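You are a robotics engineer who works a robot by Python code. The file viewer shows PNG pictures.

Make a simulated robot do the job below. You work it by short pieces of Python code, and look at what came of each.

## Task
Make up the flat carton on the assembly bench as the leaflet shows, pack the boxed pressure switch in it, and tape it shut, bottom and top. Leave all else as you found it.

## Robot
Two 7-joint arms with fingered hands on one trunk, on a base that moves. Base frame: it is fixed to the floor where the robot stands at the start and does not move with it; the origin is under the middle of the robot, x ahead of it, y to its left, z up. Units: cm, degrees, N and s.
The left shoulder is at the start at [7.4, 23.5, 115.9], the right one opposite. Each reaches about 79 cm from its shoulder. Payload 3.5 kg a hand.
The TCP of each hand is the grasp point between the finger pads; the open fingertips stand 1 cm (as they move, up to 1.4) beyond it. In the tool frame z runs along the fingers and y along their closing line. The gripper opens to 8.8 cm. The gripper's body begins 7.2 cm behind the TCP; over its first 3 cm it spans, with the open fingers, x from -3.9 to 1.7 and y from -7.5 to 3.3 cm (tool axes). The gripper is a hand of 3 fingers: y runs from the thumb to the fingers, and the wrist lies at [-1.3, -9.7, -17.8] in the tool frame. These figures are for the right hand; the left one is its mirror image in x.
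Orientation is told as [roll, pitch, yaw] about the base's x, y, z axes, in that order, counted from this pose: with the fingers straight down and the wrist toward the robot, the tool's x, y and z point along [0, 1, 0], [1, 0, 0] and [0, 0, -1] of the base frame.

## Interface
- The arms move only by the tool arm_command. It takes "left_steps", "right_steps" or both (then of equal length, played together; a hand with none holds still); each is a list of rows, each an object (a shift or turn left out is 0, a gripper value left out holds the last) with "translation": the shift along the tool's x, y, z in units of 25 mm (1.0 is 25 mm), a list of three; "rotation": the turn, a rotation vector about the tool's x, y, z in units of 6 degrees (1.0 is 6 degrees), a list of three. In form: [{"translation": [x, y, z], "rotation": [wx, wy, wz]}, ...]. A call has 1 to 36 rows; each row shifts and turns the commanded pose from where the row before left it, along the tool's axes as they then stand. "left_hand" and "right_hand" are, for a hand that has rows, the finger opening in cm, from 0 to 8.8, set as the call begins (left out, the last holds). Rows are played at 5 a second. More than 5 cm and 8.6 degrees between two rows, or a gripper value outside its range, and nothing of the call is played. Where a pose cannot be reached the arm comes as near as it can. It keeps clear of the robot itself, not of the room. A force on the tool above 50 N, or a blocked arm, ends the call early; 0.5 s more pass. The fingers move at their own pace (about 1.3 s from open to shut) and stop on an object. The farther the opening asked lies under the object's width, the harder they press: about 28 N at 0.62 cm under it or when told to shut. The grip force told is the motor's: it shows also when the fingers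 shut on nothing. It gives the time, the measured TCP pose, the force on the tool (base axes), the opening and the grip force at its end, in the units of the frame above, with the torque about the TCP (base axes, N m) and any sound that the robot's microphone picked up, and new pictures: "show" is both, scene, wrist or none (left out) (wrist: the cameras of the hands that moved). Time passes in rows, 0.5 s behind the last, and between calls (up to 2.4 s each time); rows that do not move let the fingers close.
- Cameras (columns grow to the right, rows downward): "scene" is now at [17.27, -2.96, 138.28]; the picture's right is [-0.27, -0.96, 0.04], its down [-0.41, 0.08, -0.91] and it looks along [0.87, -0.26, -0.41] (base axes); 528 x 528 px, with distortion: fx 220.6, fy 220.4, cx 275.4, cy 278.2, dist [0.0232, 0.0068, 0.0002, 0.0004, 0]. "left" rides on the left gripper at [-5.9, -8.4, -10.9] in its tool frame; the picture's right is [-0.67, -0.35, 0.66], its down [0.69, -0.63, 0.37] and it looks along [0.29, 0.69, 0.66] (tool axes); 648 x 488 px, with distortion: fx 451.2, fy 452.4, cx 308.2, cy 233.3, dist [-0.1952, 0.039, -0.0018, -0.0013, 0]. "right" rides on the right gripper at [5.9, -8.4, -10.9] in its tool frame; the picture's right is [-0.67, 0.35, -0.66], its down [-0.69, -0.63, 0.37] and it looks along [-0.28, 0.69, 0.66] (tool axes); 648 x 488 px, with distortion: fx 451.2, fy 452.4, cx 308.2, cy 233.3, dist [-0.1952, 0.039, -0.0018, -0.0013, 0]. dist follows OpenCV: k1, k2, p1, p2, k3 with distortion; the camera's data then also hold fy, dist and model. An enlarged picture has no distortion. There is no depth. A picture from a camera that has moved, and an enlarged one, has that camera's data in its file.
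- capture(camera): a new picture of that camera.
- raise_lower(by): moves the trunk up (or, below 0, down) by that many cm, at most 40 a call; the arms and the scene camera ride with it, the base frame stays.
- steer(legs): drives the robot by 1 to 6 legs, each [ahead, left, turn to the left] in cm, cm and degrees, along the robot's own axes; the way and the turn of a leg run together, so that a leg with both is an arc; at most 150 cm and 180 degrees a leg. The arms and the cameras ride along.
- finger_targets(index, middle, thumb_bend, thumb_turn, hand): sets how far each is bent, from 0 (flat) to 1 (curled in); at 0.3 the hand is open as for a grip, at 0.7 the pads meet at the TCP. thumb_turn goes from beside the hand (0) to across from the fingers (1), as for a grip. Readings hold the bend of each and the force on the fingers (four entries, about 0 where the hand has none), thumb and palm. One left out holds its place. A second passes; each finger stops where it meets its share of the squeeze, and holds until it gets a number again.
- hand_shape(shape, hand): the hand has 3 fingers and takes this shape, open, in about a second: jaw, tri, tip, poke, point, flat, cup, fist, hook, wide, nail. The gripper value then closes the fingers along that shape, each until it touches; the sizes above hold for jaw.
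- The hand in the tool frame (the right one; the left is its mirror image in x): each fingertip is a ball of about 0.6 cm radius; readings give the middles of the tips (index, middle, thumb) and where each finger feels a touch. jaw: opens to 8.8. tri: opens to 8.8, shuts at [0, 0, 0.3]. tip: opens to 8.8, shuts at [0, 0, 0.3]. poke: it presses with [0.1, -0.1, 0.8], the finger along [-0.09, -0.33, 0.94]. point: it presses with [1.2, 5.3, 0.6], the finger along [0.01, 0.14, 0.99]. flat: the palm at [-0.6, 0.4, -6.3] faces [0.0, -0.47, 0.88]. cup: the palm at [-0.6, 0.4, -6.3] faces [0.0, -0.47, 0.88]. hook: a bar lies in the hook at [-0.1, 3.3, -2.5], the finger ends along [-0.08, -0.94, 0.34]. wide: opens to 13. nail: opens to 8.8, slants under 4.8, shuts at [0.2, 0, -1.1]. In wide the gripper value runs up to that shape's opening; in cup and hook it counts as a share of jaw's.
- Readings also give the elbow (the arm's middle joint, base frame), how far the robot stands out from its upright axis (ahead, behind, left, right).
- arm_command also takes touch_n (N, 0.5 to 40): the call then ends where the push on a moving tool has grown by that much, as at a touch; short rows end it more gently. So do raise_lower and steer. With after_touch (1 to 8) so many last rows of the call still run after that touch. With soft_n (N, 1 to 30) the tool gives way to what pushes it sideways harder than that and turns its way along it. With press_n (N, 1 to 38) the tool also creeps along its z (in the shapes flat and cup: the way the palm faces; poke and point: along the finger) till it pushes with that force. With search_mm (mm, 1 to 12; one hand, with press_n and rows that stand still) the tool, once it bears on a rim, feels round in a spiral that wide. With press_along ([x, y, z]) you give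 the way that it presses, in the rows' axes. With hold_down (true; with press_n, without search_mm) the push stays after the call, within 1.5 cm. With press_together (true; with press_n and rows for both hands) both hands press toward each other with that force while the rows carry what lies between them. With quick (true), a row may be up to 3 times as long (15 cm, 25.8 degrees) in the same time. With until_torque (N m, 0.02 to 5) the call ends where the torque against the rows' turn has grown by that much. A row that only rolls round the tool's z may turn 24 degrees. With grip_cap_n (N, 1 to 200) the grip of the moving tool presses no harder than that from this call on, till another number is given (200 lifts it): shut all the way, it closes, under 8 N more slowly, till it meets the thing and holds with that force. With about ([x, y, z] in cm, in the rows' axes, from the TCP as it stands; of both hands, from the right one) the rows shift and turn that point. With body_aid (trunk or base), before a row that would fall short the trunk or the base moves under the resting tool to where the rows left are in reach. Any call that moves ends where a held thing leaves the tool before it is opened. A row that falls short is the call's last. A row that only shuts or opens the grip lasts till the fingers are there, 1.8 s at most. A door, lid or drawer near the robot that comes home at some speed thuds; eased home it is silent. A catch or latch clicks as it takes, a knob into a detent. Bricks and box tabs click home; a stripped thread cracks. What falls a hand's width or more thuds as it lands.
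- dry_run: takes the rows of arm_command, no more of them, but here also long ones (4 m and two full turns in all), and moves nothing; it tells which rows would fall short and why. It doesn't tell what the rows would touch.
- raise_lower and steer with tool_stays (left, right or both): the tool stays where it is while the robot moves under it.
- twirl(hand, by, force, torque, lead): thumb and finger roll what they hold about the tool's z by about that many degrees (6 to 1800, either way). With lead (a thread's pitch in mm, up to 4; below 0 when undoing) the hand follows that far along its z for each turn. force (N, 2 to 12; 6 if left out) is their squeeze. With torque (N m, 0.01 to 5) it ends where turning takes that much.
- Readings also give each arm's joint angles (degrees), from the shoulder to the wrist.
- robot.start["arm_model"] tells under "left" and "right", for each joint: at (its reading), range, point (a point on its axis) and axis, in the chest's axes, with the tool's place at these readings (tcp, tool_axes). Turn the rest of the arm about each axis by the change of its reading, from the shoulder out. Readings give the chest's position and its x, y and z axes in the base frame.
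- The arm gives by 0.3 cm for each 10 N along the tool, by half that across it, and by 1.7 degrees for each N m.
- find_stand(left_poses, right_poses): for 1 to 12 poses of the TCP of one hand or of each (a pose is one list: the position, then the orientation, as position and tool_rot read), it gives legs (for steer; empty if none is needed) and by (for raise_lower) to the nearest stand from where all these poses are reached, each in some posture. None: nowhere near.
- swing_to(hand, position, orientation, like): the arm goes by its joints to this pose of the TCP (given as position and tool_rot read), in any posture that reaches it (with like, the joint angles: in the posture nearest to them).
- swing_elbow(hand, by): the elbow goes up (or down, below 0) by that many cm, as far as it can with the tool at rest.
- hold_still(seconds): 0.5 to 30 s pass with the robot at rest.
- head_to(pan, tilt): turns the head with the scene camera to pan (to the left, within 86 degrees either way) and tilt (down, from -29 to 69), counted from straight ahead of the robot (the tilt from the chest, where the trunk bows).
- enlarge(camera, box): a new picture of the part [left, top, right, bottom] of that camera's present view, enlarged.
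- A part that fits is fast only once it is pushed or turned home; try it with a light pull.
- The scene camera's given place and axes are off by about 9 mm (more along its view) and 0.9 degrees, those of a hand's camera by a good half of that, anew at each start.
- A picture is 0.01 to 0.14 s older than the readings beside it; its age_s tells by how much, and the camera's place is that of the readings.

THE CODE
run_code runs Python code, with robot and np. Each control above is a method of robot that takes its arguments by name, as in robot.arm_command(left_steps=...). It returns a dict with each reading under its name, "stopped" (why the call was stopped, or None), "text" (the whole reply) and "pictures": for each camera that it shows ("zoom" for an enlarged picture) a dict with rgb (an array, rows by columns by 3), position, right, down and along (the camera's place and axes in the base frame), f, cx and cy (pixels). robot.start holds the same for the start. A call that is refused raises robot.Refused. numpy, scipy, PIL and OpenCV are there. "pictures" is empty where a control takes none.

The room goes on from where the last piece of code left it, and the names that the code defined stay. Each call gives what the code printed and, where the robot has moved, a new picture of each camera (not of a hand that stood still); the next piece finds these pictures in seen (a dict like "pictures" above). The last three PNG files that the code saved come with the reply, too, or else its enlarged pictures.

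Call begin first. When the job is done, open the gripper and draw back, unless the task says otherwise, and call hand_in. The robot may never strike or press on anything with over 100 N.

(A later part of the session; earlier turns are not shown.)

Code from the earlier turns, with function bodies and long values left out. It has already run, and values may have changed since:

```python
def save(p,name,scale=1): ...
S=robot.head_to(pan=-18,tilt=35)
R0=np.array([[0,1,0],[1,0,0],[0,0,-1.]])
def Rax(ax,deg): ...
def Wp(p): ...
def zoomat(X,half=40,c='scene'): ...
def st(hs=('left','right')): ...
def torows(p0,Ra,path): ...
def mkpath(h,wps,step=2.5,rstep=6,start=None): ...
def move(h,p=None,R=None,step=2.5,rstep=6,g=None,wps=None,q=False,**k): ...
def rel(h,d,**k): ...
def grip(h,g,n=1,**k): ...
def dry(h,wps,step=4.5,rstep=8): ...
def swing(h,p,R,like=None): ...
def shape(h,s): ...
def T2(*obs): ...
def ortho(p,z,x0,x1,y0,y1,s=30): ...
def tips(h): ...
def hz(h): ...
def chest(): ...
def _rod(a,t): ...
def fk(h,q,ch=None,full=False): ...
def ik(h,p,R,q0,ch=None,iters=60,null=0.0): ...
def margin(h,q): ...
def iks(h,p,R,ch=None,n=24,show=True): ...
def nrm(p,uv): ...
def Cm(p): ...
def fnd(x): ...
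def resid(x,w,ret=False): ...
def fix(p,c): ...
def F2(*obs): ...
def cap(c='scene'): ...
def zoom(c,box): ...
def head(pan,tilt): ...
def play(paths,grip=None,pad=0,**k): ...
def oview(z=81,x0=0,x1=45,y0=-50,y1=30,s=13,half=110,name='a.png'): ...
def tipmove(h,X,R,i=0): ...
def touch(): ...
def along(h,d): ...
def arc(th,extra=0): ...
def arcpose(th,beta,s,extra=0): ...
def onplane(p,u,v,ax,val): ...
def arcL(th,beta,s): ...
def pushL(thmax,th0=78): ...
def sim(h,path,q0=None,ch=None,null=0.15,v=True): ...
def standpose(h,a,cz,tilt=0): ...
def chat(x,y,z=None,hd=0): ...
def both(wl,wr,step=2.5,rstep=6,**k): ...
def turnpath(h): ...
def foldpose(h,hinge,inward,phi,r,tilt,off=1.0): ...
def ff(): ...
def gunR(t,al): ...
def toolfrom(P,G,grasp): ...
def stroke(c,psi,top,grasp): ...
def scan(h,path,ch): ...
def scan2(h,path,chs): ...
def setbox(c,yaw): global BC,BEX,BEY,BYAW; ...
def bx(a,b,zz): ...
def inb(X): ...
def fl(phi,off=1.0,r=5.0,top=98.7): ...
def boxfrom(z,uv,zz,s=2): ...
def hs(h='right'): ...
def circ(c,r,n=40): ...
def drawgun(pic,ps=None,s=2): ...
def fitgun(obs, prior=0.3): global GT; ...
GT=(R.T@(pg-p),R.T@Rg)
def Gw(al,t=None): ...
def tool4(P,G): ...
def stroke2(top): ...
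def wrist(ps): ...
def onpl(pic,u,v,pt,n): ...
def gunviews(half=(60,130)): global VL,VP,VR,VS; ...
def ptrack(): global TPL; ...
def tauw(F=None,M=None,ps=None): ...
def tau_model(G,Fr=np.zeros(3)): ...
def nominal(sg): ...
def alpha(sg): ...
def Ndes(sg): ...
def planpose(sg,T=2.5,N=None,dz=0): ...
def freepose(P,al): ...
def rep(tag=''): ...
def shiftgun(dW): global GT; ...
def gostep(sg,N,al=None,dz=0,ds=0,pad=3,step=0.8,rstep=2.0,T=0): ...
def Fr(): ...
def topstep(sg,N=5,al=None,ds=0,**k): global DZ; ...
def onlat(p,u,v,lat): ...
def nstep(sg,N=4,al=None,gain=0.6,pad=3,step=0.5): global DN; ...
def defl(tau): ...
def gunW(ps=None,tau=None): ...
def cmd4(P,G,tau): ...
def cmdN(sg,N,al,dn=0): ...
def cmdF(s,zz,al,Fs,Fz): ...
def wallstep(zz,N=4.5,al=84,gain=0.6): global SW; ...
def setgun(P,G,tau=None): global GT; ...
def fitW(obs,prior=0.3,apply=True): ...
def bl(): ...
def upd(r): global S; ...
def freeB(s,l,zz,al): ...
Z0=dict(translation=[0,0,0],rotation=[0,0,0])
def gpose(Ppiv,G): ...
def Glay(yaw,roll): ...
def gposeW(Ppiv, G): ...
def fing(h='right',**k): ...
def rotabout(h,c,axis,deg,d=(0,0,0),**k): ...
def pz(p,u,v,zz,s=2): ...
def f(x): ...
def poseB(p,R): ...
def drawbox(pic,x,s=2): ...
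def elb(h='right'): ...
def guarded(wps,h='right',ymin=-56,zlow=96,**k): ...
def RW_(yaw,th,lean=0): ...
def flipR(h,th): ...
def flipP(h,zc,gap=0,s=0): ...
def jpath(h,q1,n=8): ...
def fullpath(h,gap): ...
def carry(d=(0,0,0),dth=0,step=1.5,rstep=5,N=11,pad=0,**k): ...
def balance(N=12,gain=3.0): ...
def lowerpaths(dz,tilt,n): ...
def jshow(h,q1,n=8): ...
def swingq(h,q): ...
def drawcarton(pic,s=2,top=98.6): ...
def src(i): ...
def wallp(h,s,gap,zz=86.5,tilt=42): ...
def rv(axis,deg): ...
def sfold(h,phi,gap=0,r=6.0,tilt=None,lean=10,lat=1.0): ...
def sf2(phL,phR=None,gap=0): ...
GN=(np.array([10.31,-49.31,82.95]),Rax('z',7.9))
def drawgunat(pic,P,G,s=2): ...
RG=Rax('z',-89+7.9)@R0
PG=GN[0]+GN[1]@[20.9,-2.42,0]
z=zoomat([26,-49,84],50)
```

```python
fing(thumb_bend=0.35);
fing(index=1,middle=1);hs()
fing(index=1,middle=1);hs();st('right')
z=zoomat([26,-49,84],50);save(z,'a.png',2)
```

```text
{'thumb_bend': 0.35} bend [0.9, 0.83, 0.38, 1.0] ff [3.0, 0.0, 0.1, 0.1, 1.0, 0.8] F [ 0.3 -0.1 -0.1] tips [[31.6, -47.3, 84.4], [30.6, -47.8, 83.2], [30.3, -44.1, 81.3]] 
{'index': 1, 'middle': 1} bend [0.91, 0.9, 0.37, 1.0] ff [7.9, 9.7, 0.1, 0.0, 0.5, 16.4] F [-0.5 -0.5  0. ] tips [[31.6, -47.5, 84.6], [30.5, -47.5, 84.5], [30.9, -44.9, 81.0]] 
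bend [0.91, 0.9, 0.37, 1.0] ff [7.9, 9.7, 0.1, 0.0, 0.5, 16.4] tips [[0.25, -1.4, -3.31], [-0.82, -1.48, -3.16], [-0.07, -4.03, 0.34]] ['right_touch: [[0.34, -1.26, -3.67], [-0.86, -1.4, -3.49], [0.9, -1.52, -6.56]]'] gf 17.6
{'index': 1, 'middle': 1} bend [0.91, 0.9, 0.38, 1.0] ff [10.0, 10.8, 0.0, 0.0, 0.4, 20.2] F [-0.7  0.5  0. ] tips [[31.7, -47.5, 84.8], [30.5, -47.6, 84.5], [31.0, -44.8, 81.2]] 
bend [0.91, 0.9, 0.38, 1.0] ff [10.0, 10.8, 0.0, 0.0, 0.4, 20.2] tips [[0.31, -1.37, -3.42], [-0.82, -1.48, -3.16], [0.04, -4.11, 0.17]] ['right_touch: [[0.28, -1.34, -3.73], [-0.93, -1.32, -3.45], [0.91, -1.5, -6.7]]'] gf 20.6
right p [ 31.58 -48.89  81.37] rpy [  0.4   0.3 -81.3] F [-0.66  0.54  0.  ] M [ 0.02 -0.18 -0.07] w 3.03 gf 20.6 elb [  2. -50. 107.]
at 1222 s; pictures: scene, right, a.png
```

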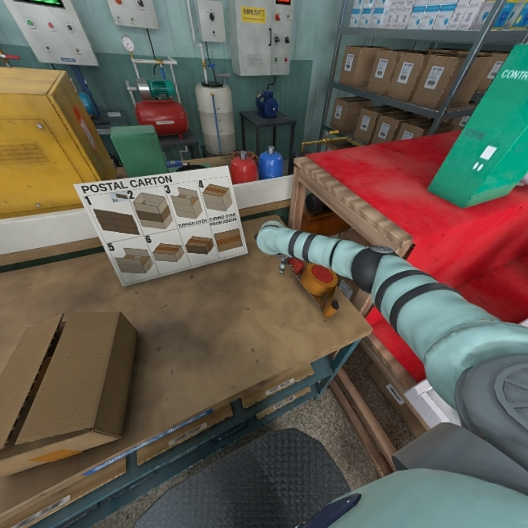

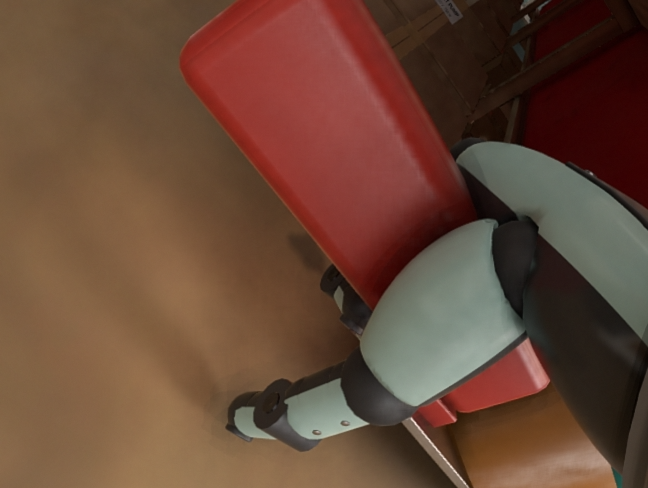

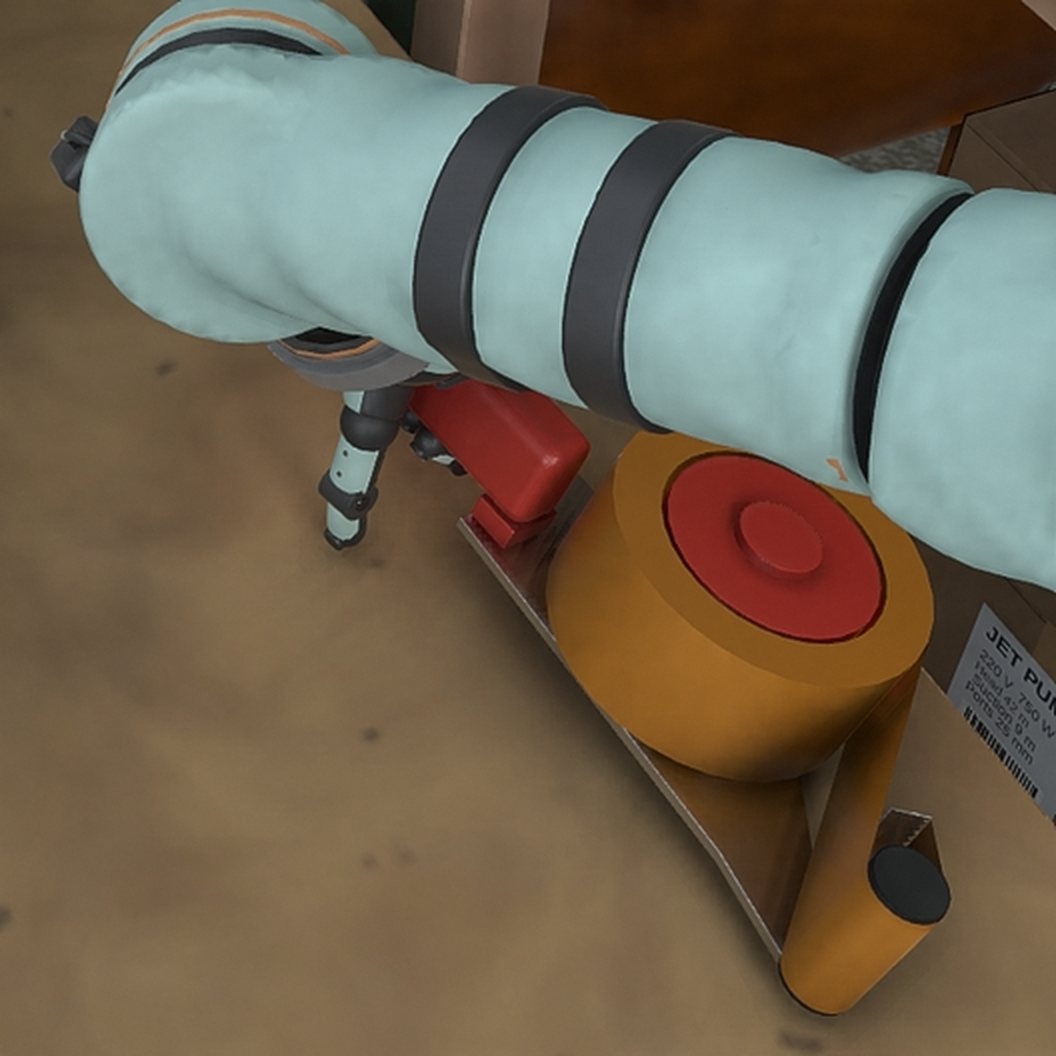

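```python
rel('right',[0,0,.6],q=True)
fing(thumb_turn=0.6)
fing(thumb_bend=1)
upd(robot.hold_still(seconds=1));hs();st('right')
z=zoomat([26,-49,84],50);save(z,'a.png',2)
```

```text
{'thumb_turn': 0.6} bend [0.91, 0.9, 0.38, 0.73] ff [10.0, 11.3, 0.0, 0.0, 3.6, 24.1] F [ 0.4 -0.6 -3. ] tips [[31.4, -47.5, 85.5], [30.3, -47.6, 85.3], [34.5, -43.8, 82.7]] 
{'thumb_bend': 1} bend [0.91, 0.9, 0.38, 0.66] ff [10.9, 12.6, 0.0, 0.1, 8.4, 31.1] F [ 1.1 -0.6 -2.2] tips [[31.3, -47.7, 85.5], [30.3, -47.6, 85.3], [35.3, -44.9, 82.9]] 
bend [0.91, 0.9, 0.4, 0.66] ff [11.0, 12.5, 0.1, 0.0, 7.5, 30.2] tips [[0.23, -1.24, -3.38], [-0.82, -1.48, -3.16], [4.58, -3.26, -0.8]] ['right_touch: [[0.34, -1.29, -3.75], [-0.72, -1.41, -3.46], [1.56, -1.6, -6.73]]'] gf 30.6
right p [ 31.32 -48.91  82.11] rpy [  0.1   0.3 -80.8] F [-0.16  0.16 -2.7 ] M [ 0.1  -0.23  0.04] w 3.87 gf 30.6 elb [  2. -50. 107.]
at 1226 s; pictures: scene, right, a.png
```

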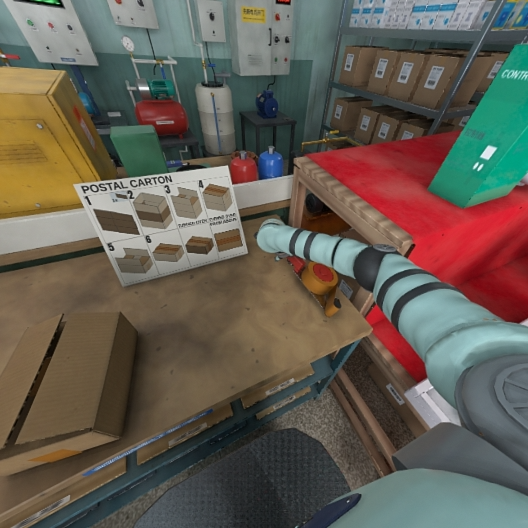

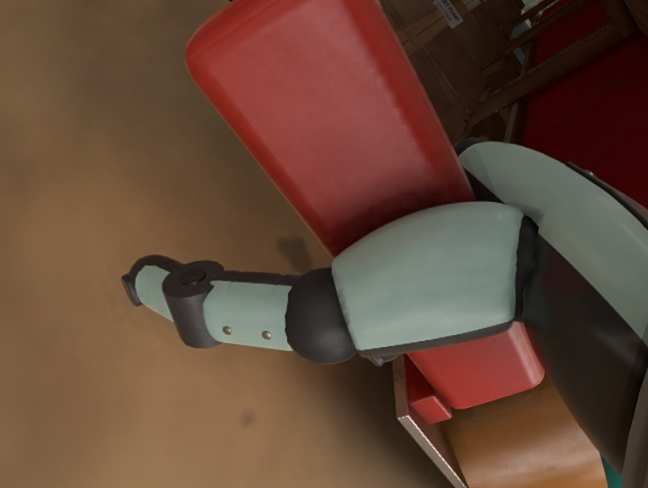

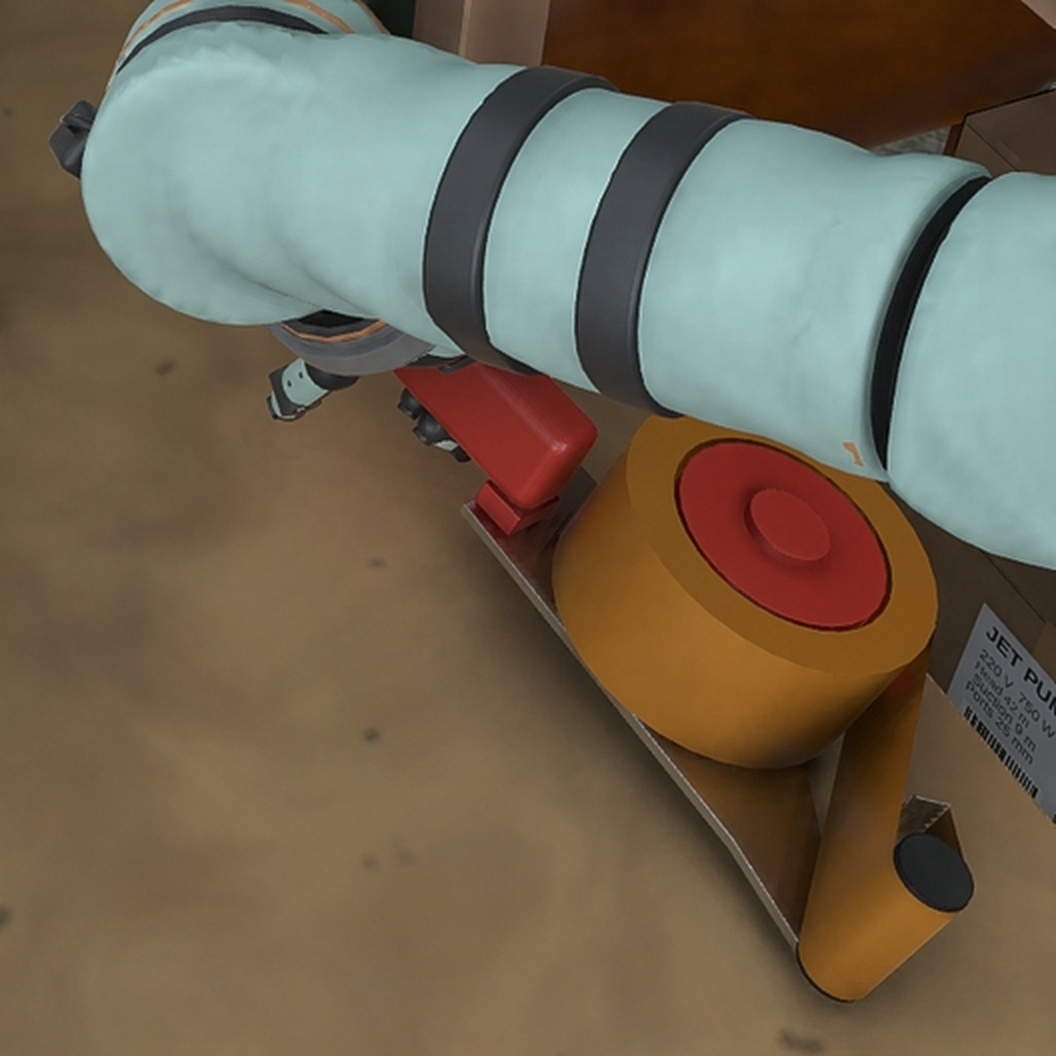

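```python
fing(thumb_bend=1);hs()
fing(thumb_bend=1);hs()
upd(robot.hold_still(seconds=1));hs();st('right')
```

```text
{'thumb_bend': 1} bend [0.91, 0.9, 0.39, 0.57] ff [10.9, 12.7, 0.0, 0.0, 12.2, 34.8] F [ 0.1  0.3 -3.5] tips [[31.6, -47.6, 85.5], [30.3, -47.6, 85.3], [35.9, -45.3, 83.2]] 
bend [0.91, 0.9, 0.39, 0.57] ff [10.9, 12.7, 0.0, 0.0, 12.2, 34.8] tips [[0.44, -1.28, -3.38], [-0.82, -1.48, -3.16], [5.09, -2.85, -1.07]] ['right_touch: [[0.25, -1.29, -3.67], [-0.78, -1.34, -3.45], [1.89, -1.69, -6.64]]'] gf 35.1
{'thumb_bend': 1} bend [0.91, 0.9, 0.38, 0.62] ff [10.8, 12.3, 0.0, 0.0, 12.3, 32.4] F [ 0.2 -0.5 -2.9] tips [[31.5, -47.6, 85.5], [30.3, -47.7, 85.3], [35.9, -45.3, 83.2]] 
bend [0.91, 0.9, 0.38, 0.62] ff [10.8, 12.3, 0.0, 0.0, 12.3, 32.4] tips [[0.44, -1.28, -3.38], [-0.79, -1.4, -3.22], [5.13, -2.82, -1.05]] ['right_touch: [[0.31, -1.16, -3.66], [-0.78, -1.4, -3.51], [1.74, -1.64, -6.52]]'] gf 33.8
bend [0.91, 0.9, 0.35, 0.53] ff [10.8, 12.8, 0.0, 0.0, 15.1, 38.3] tips [[0.44, -1.28, -3.38], [-0.9, -1.49, -3.14], [5.5, -2.96, -1.28]] ['right_touch: [[0.24, -1.16, -3.71], [-0.75, -1.38, -3.5], [1.96, -1.56, -6.71]]'] gf 38.0
right p [ 31.33 -48.91  82.09] rpy [  0.3   0.2 -80.6] F [ 0.25 -0.19 -3.3 ] M [ 0.07 -0.31  0.03] w 4.27 gf 38.0 elb [  2. -50. 107.]
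at 1229 s; pictures: scene, right
```

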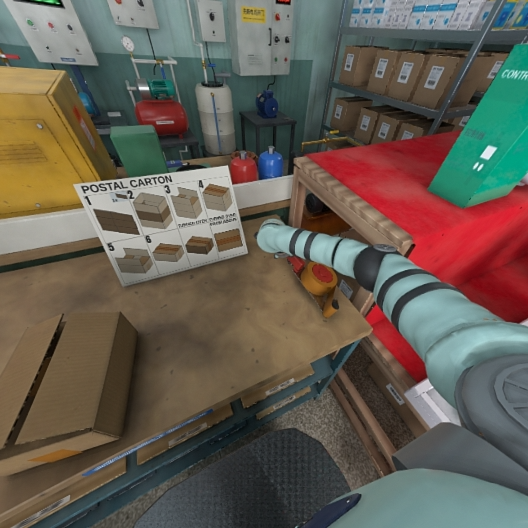

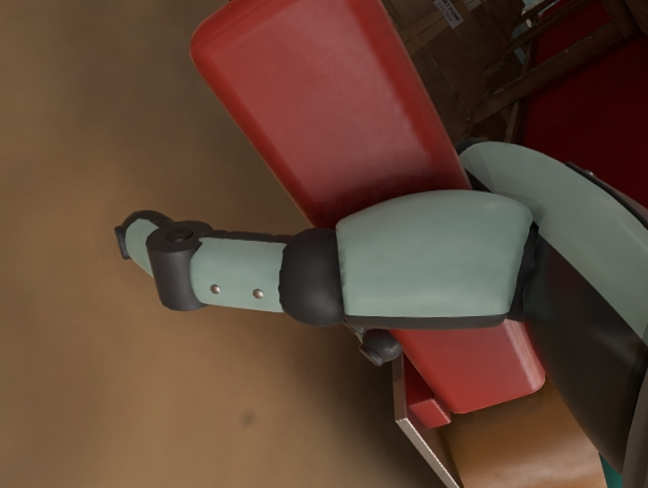

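```python
for n in ['a0','a1','r_']:
    v=globals().get(n);print(n,type(v), v['rgb'].shape if isinstance(v,dict) and 'rgb' in v else None)
ims=[globals()[n]['rgb'] for n in ['a0','a1','r_'] if isinstance(globals().get(n),dict) and 'rgb' in globals()[n] and globals()[n]['rgb'].shape[:2]==(488,648)]
if ims: save(np.hstack(ims),'a.png')
import os,glob
print(sorted(glob.glob('*'))[:20],len(glob.glob('*')))
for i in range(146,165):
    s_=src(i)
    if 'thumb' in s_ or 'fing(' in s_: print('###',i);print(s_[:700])
```

```text
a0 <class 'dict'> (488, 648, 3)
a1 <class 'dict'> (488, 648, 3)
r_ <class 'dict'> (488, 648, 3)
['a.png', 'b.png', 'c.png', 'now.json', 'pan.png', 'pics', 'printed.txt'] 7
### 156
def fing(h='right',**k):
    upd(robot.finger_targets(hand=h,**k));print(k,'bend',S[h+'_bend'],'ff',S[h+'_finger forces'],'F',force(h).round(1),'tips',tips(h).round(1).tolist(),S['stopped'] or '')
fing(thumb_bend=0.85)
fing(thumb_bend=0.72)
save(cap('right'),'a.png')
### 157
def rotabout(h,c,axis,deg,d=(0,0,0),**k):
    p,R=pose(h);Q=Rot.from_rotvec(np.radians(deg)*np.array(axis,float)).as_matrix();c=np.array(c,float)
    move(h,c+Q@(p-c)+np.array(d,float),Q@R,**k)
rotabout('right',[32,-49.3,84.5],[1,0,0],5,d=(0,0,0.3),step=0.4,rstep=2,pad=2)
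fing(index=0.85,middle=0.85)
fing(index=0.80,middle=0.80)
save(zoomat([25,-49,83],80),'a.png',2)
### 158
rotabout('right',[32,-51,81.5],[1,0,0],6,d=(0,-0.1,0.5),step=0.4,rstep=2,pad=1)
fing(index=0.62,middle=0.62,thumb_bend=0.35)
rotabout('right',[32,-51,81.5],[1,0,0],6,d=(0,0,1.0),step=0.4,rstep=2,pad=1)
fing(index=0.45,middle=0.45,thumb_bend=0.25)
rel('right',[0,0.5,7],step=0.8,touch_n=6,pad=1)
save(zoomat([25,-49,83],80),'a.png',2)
at 1229 s; pictures: a.png
```

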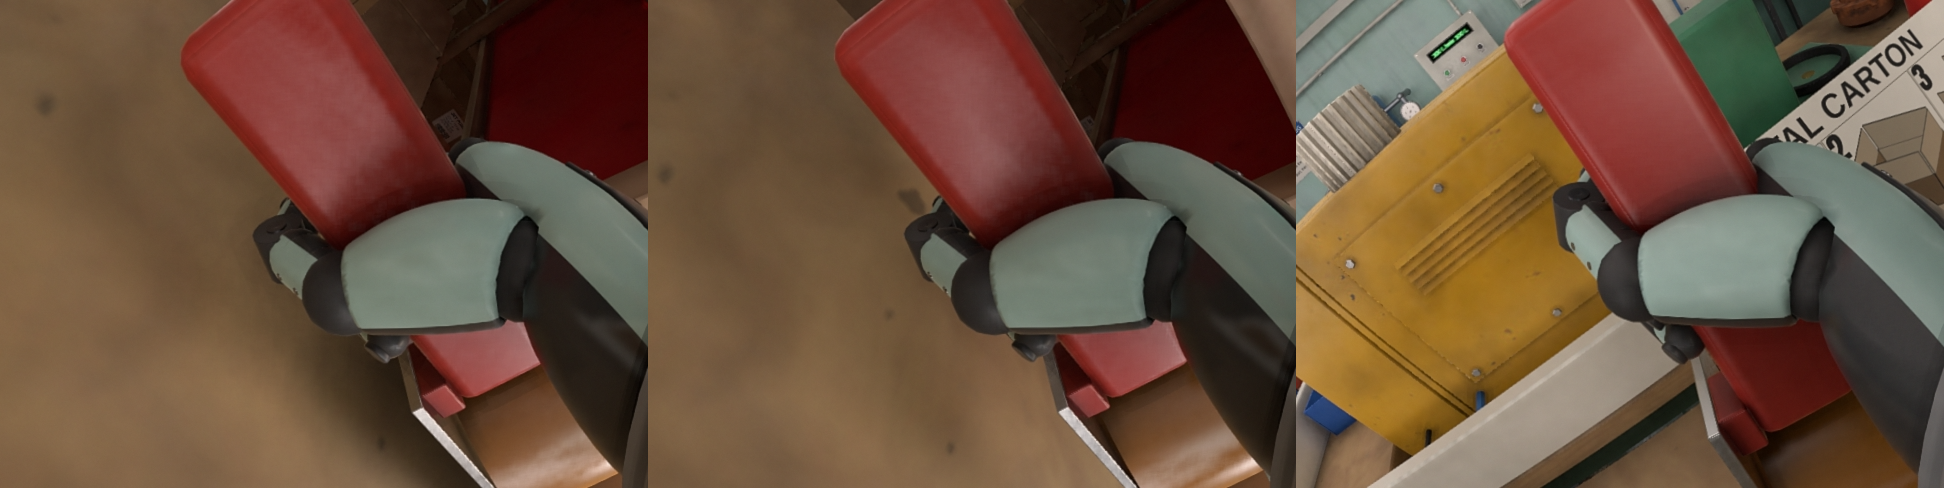

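```python
fing(thumb_turn=0.88,thumb_bend=0.35)
fing(thumb_bend=1);hs()
```

```text
{'thumb_turn': 0.88, 'thumb_bend': 0.35} bend [0.91, 0.9, 0.37, 0.84] ff [11.2, 11.7, 0.0, 0.0, 2.7, 23.6] F [-0.2 -0.6 -3. ] tips [[31.5, -47.5, 85.4], [30.4, -47.5, 85.2], [33.2, -44.0, 82.0]] 
{'thumb_bend': 1} bend [0.91, 0.9, 0.36, 0.89] ff [10.9, 12.7, 0.0, 0.1, 16.1, 37.6] F [ 0.2  0.5 -3.1] tips [[31.7, -47.5, 85.4], [30.6, -47.6, 85.3], [32.8, -45.3, 81.6]] 
bend [0.91, 0.9, 0.36, 0.89] ff [10.9, 12.7, 0.0, 0.1, 16.1, 37.6] tips [[0.43, -1.28, -3.37], [-0.74, -1.36, -3.23], [1.86, -3.2, 0.42]] ['right_touch: [[0.3, -1.17, -3.69], [-0.79, -1.16, -3.46], [1.19, -1.57, -6.35]]'] gf 38.8
at 1231 s; pictures: scene, right
```

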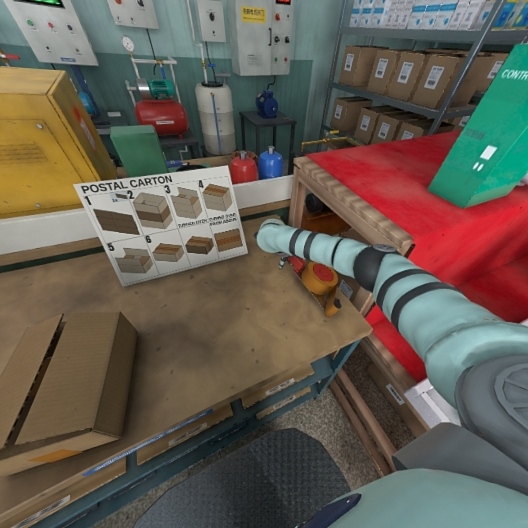

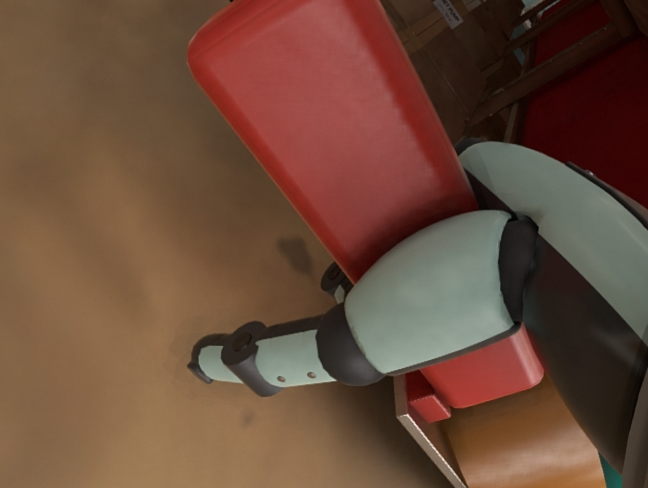

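```python
for i in range(3):
    upd(robot.hold_still(seconds=1.5));hs()
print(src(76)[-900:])
```

```text
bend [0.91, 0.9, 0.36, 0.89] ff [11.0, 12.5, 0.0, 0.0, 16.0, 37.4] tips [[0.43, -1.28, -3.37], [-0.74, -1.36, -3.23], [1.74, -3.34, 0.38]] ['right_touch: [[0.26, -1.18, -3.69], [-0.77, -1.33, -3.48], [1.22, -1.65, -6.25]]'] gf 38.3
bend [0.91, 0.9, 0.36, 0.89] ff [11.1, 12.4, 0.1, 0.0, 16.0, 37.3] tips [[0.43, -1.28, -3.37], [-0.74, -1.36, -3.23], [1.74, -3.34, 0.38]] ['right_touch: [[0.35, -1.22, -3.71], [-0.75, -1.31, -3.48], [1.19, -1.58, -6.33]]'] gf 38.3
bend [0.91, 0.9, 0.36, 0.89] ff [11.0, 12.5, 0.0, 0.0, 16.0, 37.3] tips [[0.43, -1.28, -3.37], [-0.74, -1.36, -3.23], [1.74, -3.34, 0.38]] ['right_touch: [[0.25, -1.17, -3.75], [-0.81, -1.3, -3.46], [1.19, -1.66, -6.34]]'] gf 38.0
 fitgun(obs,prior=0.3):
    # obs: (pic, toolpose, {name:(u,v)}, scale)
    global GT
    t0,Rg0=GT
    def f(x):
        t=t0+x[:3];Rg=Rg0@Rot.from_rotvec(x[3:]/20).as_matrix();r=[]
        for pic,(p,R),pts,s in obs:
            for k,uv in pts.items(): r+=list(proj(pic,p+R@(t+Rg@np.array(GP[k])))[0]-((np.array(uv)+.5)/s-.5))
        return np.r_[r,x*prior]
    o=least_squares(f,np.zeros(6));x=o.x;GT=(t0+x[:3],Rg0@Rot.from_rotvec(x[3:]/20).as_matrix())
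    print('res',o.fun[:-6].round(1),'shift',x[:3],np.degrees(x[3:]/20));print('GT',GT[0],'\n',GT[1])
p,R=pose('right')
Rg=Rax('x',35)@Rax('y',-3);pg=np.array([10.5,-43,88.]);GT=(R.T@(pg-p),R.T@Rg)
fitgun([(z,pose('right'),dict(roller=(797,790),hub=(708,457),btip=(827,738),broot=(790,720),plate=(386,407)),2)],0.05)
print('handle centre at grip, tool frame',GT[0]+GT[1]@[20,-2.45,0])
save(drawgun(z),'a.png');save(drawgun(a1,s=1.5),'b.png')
at 1235 s; pictures: scene
```

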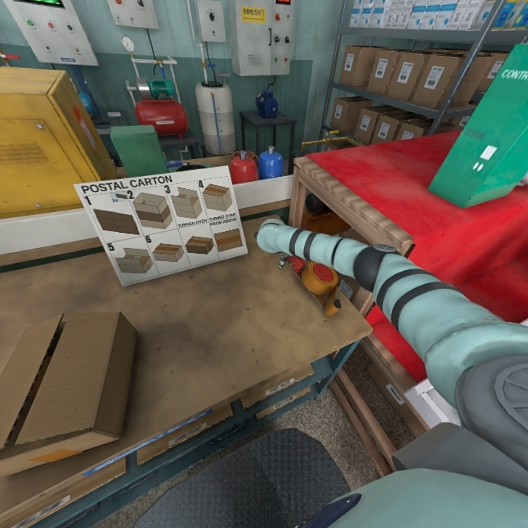

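```python
fing(thumb_turn=0.6,thumb_bend=0.25)
rel('right',[0,0,-0.5],step=0.25,pad=1)
fing(index=0.86,middle=0.86);hs()
fing(thumb_bend=1);hs()
```

```text
{'thumb_turn': 0.6, 'thumb_bend': 0.25} bend [0.91, 0.9, 0.35, 0.5] ff [11.0, 12.9, 0.0, 0.0, 13.4, 37.6] F [-0.5 -0.2 -3.9] tips [[31.7, -47.5, 85.4], [30.6, -47.6, 85.2], [37.1, -44.2, 83.8]] 
right p [ 31.39 -48.97  81.5 ] rpy [ -0.1   0.3 -80.7] F [ 0.35 -0.22 -2.  ] M [-0.03 -0.2   0.01] w 5.34 gf 34.4 elb [  2. -50. 107.]
{'index': 0.86, 'middle': 0.86} bend [0.87, 0.86, 0.36, 0.23] ff [0.1, 0.0, 0.0, 0.0, 15.3, 17.3] F [ 0.2 -1.5 -0.9] tips [[31.6, -47.5, 84.4], [30.5, -47.7, 84.1], [38.6, -45.5, 84.9]] 
bend [0.87, 0.86, 0.36, 0.23] ff [0.1, 0.0, 0.0, 0.0, 15.3, 17.3] tips [[0.4, -1.4, -2.66], [-0.76, -1.37, -2.38], [7.59, -2.28, -3.22]] ['right_touch: [-, -, [2.07, -1.22, -7.26]]'] gf 16.6
{'thumb_bend': 1} bend [0.87, 0.86, 0.47, 0.25] ff [1.1, 2.6, 0.0, 0.0, 0.6, 2.3] F [-1.1  1.2 -1.6] tips [[31.6, -47.3, 84.3], [30.3, -47.5, 84.0], [38.0, -46.2, 84.5]] 
bend [0.87, 0.86, 0.47, 0.25] ff [1.1, 2.6, 0.0, 0.0, 0.6, 2.3] tips [[0.44, -1.42, -2.73], [-0.87, -1.41, -2.46], [6.98, -1.56, -2.92]] ['right_touch: [[0.33, -1.37, -3.17], [-0.92, -1.34, -2.95], [2.08, -1.2, -7.08]]'] gf 3.3
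at 1240 s; pictures: scene, right
```

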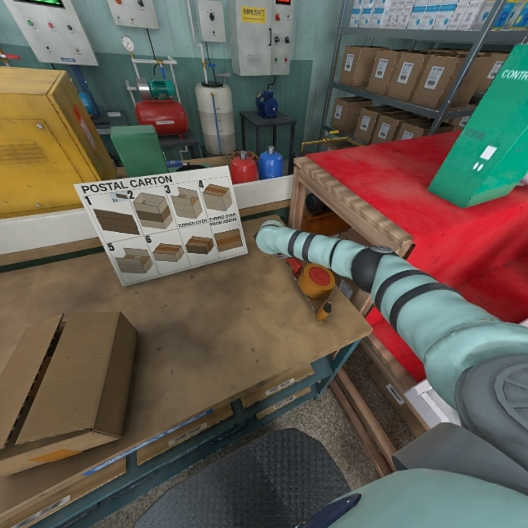

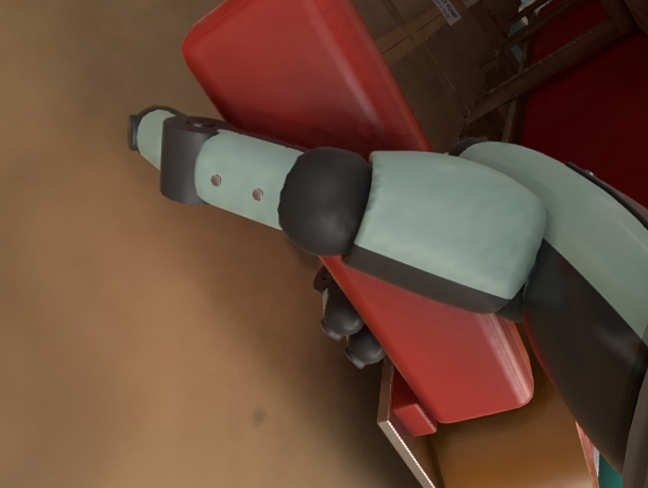

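```python
fing(thumb_turn=0.7);hs()
fing(thumb_bend=1);hs()
```

```text
{'thumb_turn': 0.7} bend [0.87, 0.86, 0.48, 0.39] ff [0.9, 1.1, 0.1, 0.1, 0.1, 0.6] F [ 0.2  0.9 -1.6] tips [[31.5, -47.4, 84.2], [30.3, -47.6, 83.9], [37.3, -46.5, 83.9]] 
bend [0.87, 0.86, 0.48, 0.39] ff [0.9, 1.1, 0.1, 0.1, 0.1, 0.6] tips [[0.4, -1.35, -2.63], [-0.83, -1.4, -2.35], [6.28, -1.33, -2.4]] ['right_touch: [[0.49, 0.34, -2.81], [-0.93, -1.24, -2.91], -]'] gf 1.5
{'thumb_bend': 1} bend [0.88, 0.87, 0.84, 0.33] ff [11.6, 4.1, 0.0, 0.0, 29.4, 39.6] F [ 0.1 -1.3 -0.1] tips [[31.8, -47.5, 84.3], [30.5, -47.6, 84.1], [36.2, -49.5, 83.6]] 
bend [0.88, 0.87, 0.84, 0.33] ff [11.6, 4.1, 0.0, 0.0, 29.4, 39.6] tips [[0.46, -1.43, -2.83], [-0.79, -1.47, -2.66], [4.52, 1.28, -2.14]] ['right_touch: [[0.58, 0.71, -2.98], [-0.73, -1.52, -3.02], [4.01, -0.3, -4.02]]'] gf 42.5
at 1243 s; pictures: scene, right
```

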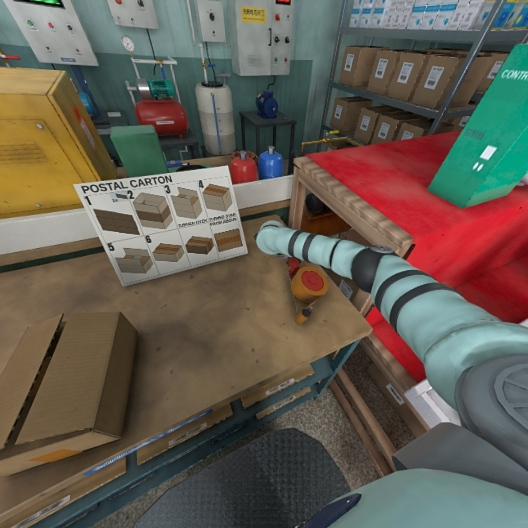

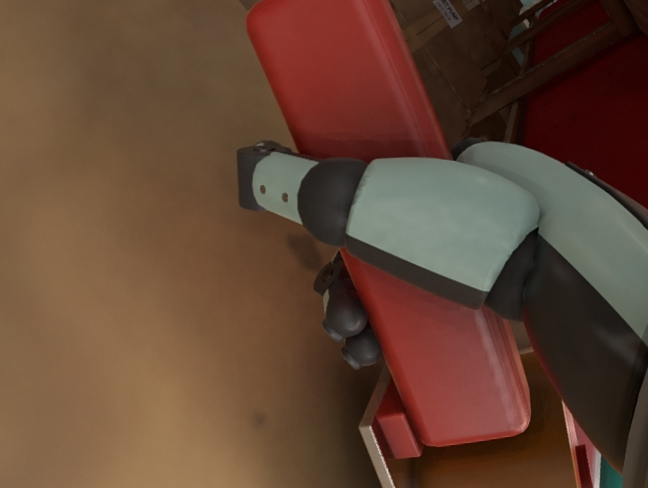

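```python
fing(index=1,middle=1);hs()
upd(robot.hold_still(seconds=1.5));hs();st('right')
z=zoomat([24,-47,84],55);save(z,'a.png',2)
```

```text
{'index': 1, 'middle': 1} bend [0.88, 0.87, 0.87, 0.23] ff [18.0, 12.8, 0.0, 0.0, 30.4, 50.9] F [-0.7 -1.1 -0.1] tips [[31.6, -47.6, 84.5], [30.5, -47.5, 84.2], [36.3, -49.5, 83.7]] 
bend [0.88, 0.87, 0.87, 0.23] ff [18.0, 12.8, 0.0, 0.0, 30.4, 50.9] tips [[0.29, -1.31, -2.95], [-0.79, -1.53, -2.7], [4.61, 1.28, -2.19]] ['right_touch: [[0.25, -1.16, -3.19], [-0.85, -1.48, -3.01], [4.18, 0.08, -3.93]]'] gf 56.2
bend [0.88, 0.87, 0.87, 0.22] ff [18.5, 12.4, 0.1, 0.0, 31.9, 51.9] tips [[0.29, -1.31, -2.95], [-0.71, -1.51, -2.66], [4.61, 1.28, -2.19]] ['right_touch: [[0.1, -1.26, -3.15], [-0.81, -1.35, -2.98], [4.17, -0.04, -4.0]]'] gf 57.5
right p [ 31.53 -48.94  81.51] rpy [  0.2   0.  -81. ] F [-0.25 -0.12 -0.3 ] M [-0.1  -0.14  0.06] w 3.56 gf 57.5 elb [  3. -50. 107.]
at 1246 s; pictures: scene, a.png
```

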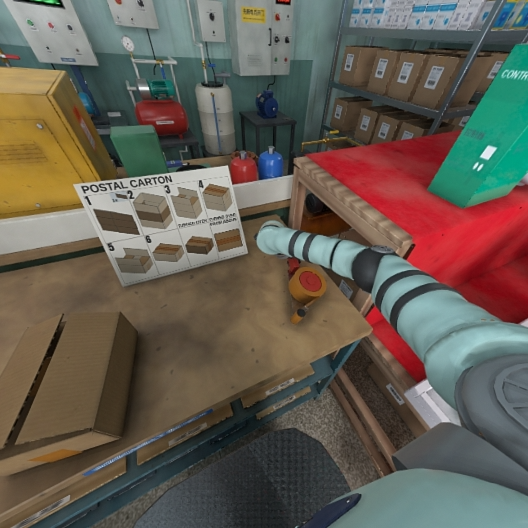

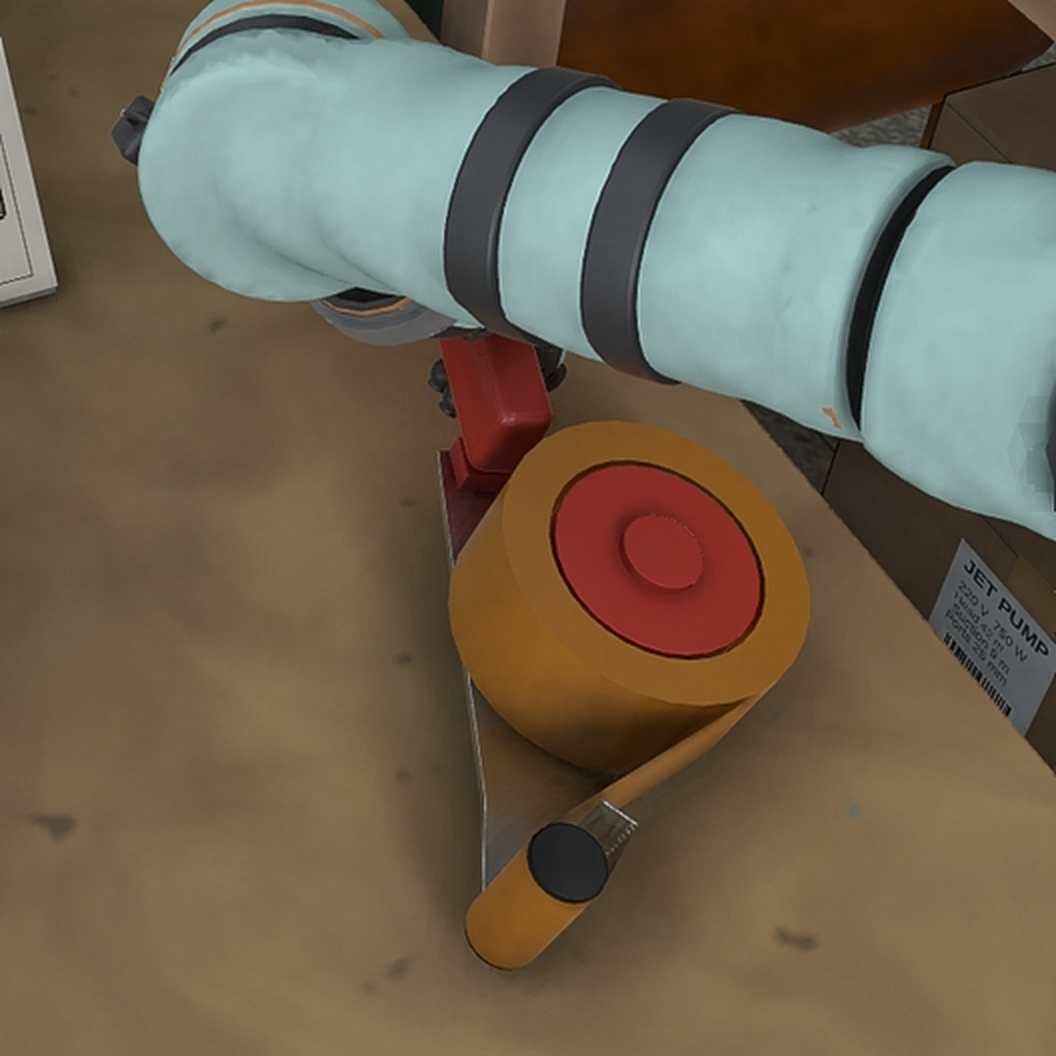

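```python
GT_first=GT
setgun(np.array([11.5,-43,84.]),Rax('z',-12)@Rax('x',25),tau=0)
P,G=fitW([(z,dict(roller=(567,862),hub=(663,551),btip=(636,824),plate=(441,452),rollerb=(506,930)),2)],prior=0.05)
print(P,G.round(2),GT)
save(drawgun(z),'a.png')
a0=cap('right')
for i in range(2):
    rel('right',[0,0.5,2.2],step=.4,pad=4);hs()
a1=cap('right')
z=zoomat([22,-45,88],55);save(drawgun(z),'b.png')
```

```text
res mm [ 0.2  0.  -0.6 -0.3  0.4  0.1  0.4  0.1 -0.4  0.1] rot [-13.2 -10.8  -1. ] P [  4.57 -52.43  82.03] w axis [-0.2  -0.19  0.96]
[ 12.34 -41.04  82.03] [[ 0.95  0.22 -0.23]
 [-0.26  0.95 -0.16]
 [ 0.18  0.21  0.96]] (array([-17.28, -11.57,  -0.79]), array([[ 0.88,  0.4 , -0.24],
       [ 0.44, -0.89,  0.12],
       [-0.17, -0.21, -0.96]]))
right p [ 31.43 -48.3   83.83] rpy [  0.1   0.  -81. ] F [-0.91  1.05 -4.  ] M [-0.06 -0.38  0.02] w 3.59 gf 58.8 elb [  3. -50. 108.]
bend [0.88, 0.87, 0.87, 0.22] ff [21.3, 14.6, 0.0, 0.1, 31.0, 50.3] tips [[0.29, -1.31, -2.95], [-0.69, -1.51, -2.57], [4.74, 1.39, -2.19]] ['right_touch: [[0.27, -1.21, -3.24], [-0.79, -1.42, -2.92], [4.22, 0.09, -4.04]]'] gf 58.8
right p [ 31.39 -47.95  85.95] rpy [  0.1   0.  -81. ] F [ 1.37  0.59 -4.2 ] M [-0.03 -0.4   0.  ] w 3.58 gf 58.4 elb [  3. -51. 109.]
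bend [0.88, 0.87, 0.87, 0.21] ff [22.2, 14.5, 0.0, 0.0, 30.1, 49.2] tips [[0.31, -1.26, -2.74], [-0.69, -1.51, -2.57], [4.74, 1.39, -2.19]] ['right_touch: [[0.25, -1.24, -3.27], [-0.79, -1.39, -2.84], [4.15, 0.05, -3.9]]'] gf 58.4
at 1250 s; pictures: scene, right, a.png, b.png
```

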